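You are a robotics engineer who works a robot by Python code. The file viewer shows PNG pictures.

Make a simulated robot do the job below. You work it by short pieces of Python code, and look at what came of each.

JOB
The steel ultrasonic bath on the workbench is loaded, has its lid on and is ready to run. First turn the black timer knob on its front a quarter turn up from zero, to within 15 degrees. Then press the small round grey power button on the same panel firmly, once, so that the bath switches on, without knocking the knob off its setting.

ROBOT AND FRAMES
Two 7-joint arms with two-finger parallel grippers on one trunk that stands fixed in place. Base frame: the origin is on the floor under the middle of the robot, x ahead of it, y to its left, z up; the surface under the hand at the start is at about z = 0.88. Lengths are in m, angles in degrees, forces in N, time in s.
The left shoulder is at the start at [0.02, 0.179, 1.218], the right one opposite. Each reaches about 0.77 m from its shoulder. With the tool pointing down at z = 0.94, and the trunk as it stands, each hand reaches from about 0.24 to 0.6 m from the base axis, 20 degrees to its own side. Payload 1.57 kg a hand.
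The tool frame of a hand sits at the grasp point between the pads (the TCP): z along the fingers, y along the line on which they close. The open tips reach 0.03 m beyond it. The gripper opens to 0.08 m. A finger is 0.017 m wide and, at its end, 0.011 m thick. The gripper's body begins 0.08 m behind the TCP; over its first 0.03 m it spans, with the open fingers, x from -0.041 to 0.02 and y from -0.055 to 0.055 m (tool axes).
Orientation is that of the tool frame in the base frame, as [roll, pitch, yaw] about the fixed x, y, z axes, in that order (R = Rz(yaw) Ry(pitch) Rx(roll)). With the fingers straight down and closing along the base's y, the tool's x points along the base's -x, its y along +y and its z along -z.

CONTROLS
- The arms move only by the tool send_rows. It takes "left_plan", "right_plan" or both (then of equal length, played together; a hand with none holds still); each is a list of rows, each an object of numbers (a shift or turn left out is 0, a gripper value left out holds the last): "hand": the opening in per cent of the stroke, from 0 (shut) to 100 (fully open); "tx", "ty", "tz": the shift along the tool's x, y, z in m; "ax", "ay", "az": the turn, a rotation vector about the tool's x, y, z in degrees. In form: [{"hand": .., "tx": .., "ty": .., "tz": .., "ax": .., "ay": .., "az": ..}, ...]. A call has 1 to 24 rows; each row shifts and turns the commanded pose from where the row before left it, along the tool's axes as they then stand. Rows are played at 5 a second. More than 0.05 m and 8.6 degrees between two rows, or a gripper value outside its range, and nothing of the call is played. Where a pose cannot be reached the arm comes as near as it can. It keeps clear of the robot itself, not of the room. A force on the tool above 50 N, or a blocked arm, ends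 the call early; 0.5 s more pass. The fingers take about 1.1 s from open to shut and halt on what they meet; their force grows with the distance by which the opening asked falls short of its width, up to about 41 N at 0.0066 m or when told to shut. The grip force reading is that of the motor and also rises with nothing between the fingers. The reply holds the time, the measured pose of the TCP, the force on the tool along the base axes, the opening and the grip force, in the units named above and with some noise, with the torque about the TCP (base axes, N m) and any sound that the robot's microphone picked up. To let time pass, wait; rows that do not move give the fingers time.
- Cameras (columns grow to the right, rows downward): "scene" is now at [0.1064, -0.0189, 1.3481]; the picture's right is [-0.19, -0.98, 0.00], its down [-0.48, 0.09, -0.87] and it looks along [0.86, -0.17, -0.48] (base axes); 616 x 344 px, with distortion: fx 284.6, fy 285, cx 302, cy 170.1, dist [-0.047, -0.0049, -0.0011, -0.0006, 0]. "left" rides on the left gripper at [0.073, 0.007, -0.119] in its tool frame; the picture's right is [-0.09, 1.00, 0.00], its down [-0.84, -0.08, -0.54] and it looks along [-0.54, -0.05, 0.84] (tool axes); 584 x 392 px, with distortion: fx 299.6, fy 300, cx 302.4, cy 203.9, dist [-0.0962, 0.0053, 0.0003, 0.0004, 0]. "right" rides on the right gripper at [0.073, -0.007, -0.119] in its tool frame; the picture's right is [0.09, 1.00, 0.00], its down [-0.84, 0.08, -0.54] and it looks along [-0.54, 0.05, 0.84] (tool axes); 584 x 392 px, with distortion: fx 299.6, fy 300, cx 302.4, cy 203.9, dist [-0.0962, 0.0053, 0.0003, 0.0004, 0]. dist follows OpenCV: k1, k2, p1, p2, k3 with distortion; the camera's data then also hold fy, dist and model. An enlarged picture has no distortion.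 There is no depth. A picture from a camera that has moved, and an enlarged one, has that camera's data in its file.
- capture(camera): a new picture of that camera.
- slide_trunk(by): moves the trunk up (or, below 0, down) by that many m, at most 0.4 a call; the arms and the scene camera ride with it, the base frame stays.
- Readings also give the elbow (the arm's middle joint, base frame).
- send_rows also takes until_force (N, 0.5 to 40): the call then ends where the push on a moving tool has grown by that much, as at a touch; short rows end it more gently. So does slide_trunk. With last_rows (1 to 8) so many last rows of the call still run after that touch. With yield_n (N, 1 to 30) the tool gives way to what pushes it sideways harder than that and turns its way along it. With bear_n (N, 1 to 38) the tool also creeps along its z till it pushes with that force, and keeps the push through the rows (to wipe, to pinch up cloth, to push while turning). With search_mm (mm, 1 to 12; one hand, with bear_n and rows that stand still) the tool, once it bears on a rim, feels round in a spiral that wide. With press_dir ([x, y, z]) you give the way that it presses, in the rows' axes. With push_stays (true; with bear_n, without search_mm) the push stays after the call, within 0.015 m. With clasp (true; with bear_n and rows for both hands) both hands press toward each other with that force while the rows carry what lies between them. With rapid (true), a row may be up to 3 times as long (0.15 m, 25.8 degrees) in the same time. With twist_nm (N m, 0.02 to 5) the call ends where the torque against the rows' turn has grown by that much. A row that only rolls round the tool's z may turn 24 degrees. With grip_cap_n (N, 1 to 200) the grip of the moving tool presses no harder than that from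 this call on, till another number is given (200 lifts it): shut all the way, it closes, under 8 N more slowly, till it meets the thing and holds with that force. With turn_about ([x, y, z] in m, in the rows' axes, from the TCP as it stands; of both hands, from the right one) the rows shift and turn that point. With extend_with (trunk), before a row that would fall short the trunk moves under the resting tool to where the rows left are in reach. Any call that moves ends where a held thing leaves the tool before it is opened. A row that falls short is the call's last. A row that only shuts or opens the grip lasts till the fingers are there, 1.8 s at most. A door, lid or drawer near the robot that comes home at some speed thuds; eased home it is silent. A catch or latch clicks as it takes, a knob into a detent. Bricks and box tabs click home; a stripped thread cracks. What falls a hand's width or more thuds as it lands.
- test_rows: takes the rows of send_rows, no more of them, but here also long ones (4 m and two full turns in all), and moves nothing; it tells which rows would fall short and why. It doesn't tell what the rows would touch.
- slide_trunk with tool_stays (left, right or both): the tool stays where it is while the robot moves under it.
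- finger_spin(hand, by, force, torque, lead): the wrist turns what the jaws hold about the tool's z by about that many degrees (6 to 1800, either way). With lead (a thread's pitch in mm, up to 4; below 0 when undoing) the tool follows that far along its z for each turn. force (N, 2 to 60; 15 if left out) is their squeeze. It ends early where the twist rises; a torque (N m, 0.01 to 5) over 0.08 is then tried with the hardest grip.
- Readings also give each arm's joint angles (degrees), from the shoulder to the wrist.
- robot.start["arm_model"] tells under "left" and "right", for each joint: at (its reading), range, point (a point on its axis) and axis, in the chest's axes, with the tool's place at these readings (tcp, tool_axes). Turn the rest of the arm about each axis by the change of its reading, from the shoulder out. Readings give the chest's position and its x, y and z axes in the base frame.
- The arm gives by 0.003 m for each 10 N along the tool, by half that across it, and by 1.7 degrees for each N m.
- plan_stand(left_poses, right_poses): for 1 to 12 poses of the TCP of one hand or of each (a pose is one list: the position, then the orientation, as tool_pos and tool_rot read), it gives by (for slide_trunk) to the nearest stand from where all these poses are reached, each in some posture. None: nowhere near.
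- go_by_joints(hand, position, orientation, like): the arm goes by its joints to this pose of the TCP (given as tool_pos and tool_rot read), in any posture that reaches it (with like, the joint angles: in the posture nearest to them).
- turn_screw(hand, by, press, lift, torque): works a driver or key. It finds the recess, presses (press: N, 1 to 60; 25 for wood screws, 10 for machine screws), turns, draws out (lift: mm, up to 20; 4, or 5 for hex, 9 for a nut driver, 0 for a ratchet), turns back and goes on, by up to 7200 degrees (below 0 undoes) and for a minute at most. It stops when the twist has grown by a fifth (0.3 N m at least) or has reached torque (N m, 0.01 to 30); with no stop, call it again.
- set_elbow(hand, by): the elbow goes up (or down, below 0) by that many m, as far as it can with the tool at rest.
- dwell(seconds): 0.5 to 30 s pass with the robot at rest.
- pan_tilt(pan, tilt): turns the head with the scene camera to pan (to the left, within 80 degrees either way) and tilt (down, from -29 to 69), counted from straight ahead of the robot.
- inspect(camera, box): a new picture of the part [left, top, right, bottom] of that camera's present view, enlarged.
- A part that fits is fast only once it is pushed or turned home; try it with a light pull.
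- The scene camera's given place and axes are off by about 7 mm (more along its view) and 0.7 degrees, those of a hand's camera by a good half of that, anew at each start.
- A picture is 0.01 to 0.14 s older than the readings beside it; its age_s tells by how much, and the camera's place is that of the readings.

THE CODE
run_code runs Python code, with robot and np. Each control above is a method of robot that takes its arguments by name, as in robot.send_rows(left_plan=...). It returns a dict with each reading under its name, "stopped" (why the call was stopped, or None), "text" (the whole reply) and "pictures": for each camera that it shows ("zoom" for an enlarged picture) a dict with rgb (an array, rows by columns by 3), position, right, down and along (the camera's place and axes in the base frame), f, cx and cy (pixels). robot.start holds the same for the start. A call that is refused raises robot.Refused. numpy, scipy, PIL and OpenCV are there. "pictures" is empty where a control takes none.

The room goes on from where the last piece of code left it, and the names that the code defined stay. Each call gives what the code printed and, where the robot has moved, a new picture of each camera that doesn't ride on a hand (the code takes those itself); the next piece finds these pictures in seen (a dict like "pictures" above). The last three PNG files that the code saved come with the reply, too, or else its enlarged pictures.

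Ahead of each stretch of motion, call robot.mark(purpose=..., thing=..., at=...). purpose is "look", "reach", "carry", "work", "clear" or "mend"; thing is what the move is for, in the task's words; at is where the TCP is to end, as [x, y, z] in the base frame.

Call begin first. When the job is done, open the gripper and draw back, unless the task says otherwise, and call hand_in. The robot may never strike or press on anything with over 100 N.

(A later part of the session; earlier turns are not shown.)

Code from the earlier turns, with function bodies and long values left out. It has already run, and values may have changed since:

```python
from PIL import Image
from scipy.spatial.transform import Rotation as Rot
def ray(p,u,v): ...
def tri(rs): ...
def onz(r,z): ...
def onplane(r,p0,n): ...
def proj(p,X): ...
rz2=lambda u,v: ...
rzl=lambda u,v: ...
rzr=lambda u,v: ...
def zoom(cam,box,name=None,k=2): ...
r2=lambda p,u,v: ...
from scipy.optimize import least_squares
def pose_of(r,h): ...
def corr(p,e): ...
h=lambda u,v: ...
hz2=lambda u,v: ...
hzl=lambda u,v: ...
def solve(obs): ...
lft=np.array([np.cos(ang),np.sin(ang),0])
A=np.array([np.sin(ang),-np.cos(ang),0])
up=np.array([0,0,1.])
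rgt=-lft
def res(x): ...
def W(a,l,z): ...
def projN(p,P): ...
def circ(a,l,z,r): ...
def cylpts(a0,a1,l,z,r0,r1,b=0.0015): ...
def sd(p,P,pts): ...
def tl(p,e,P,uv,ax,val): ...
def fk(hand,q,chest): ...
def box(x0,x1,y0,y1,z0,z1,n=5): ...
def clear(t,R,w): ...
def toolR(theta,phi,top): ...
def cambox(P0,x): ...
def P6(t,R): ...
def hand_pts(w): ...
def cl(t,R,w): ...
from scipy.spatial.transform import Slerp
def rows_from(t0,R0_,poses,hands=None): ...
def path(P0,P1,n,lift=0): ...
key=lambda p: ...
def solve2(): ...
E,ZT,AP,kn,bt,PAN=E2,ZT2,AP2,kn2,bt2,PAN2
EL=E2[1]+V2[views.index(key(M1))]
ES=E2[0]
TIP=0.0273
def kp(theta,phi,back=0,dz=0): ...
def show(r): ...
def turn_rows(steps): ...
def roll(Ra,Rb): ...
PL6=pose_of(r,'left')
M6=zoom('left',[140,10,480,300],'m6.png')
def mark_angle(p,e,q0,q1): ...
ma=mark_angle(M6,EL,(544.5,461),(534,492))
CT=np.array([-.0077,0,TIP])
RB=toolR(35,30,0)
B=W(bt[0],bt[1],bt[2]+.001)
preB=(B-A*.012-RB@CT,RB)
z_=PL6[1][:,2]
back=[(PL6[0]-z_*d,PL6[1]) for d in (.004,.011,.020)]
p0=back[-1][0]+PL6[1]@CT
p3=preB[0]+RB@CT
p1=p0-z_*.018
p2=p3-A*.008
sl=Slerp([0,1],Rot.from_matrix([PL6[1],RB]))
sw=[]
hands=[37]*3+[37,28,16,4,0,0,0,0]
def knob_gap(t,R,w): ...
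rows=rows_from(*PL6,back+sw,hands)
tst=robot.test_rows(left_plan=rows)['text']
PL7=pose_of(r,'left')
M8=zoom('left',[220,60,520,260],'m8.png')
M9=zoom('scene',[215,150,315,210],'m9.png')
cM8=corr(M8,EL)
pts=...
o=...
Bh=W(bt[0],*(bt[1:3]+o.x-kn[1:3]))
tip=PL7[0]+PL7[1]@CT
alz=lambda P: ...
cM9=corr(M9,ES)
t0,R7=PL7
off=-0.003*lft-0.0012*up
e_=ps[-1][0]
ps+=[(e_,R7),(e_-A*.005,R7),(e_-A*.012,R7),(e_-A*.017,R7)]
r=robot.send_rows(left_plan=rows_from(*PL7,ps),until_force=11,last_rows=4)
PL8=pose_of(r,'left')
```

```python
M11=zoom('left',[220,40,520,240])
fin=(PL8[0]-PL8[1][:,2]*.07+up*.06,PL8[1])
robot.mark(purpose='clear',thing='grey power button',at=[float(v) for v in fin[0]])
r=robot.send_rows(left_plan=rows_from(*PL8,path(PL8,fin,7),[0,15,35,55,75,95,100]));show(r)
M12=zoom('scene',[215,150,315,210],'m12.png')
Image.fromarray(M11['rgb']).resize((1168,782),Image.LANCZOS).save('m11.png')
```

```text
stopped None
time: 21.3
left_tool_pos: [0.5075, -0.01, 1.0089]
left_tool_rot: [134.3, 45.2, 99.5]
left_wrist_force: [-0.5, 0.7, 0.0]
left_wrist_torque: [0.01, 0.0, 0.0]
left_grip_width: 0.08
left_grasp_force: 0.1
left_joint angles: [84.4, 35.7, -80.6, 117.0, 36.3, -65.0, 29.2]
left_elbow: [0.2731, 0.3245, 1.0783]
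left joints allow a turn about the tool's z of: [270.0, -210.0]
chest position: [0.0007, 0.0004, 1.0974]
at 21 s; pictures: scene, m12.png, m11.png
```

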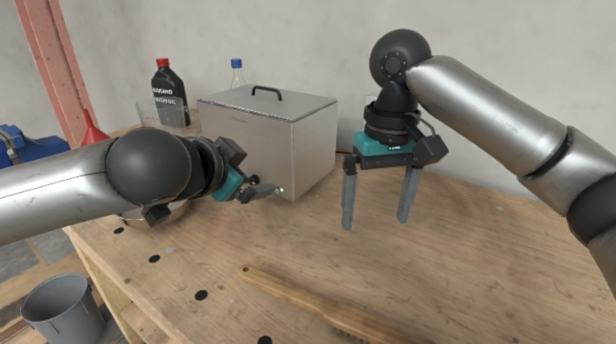

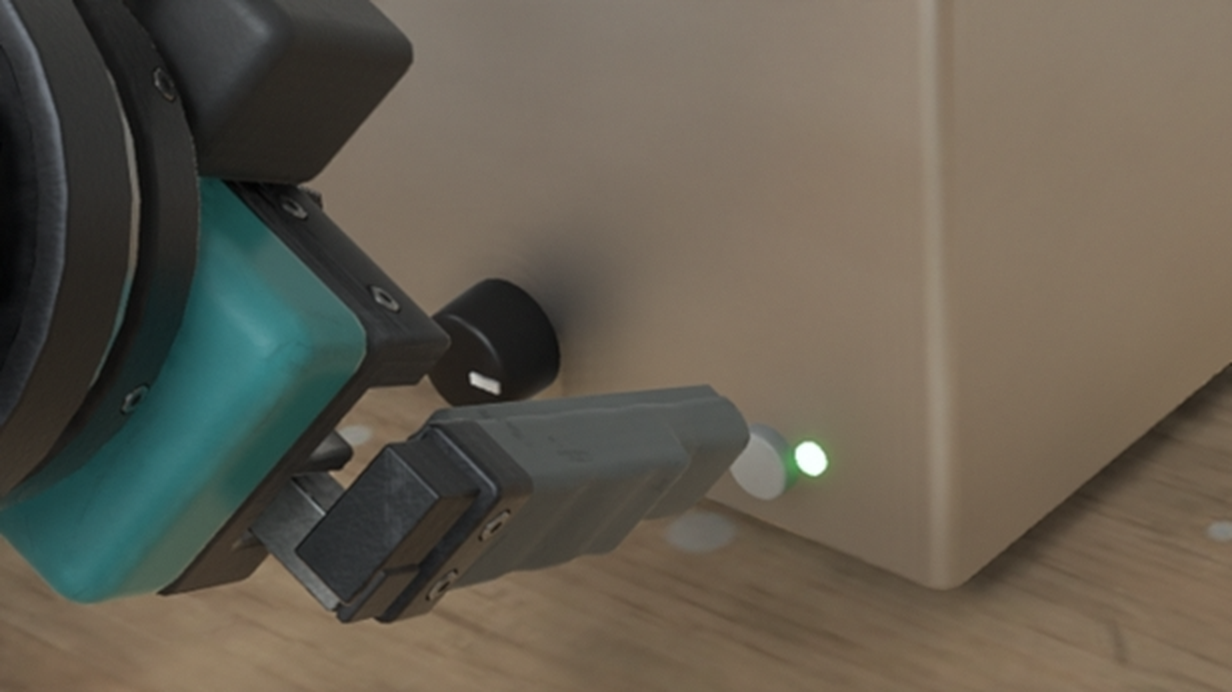

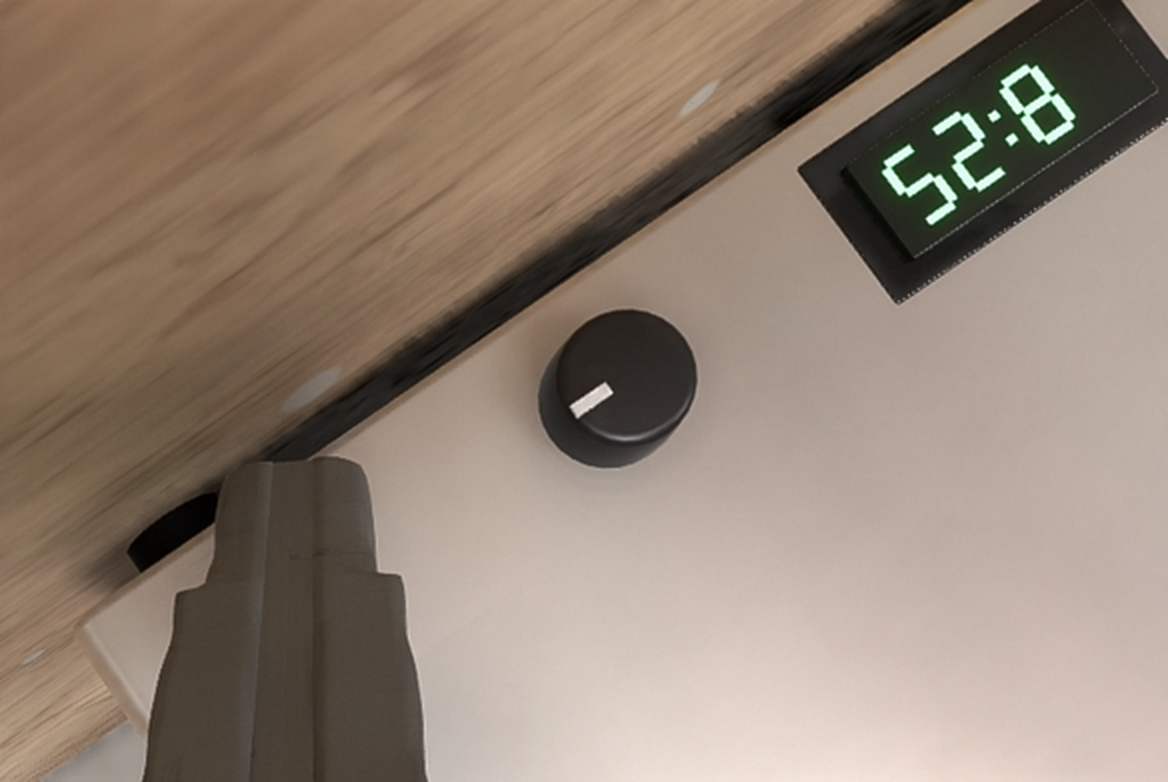

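```python
print(mark_angle(M11,EL,(610,387),(574,412)),mark_angle(M12,ES,(470,377),(500,389)))
p=robot.capture(camera='left')['pictures']['left'];Image.fromarray(p['rgb']).resize((1168,784)).save('fin.png')
```

```text
89.66704059248775 89.81356017174251
at 21 s; pictures: fin.png
```

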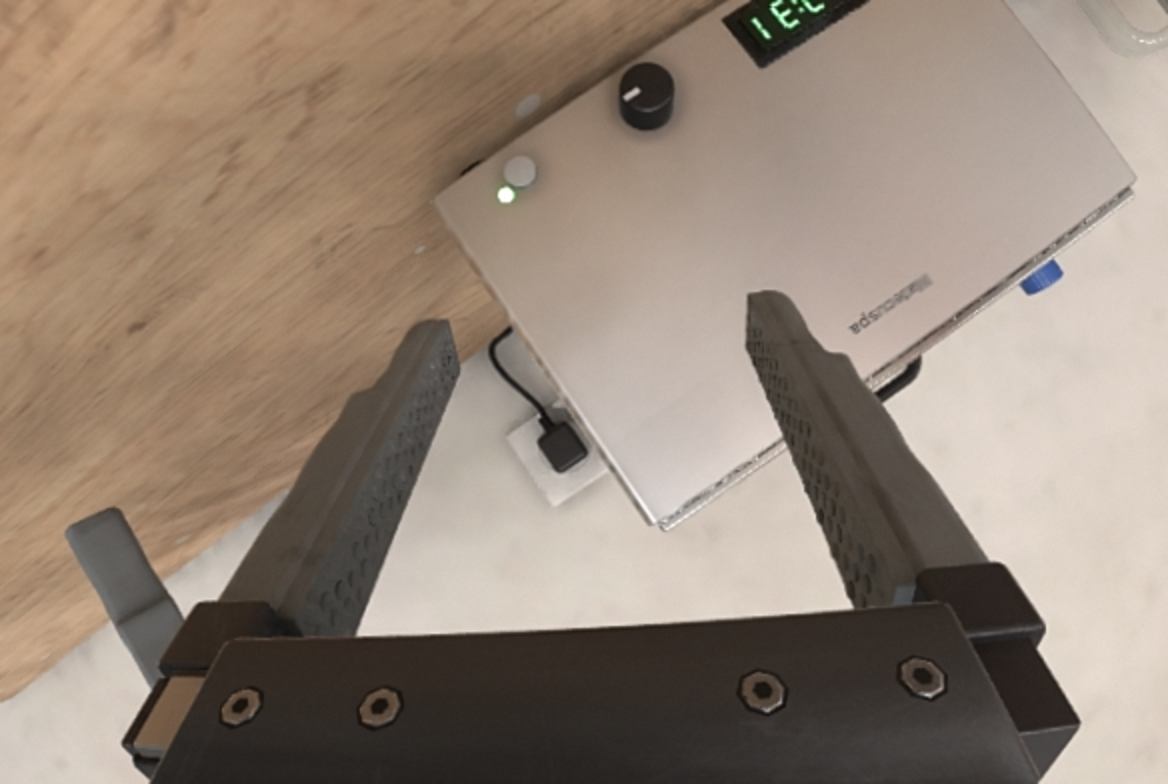

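Request:
hand_in()

```text
Handed in.
```

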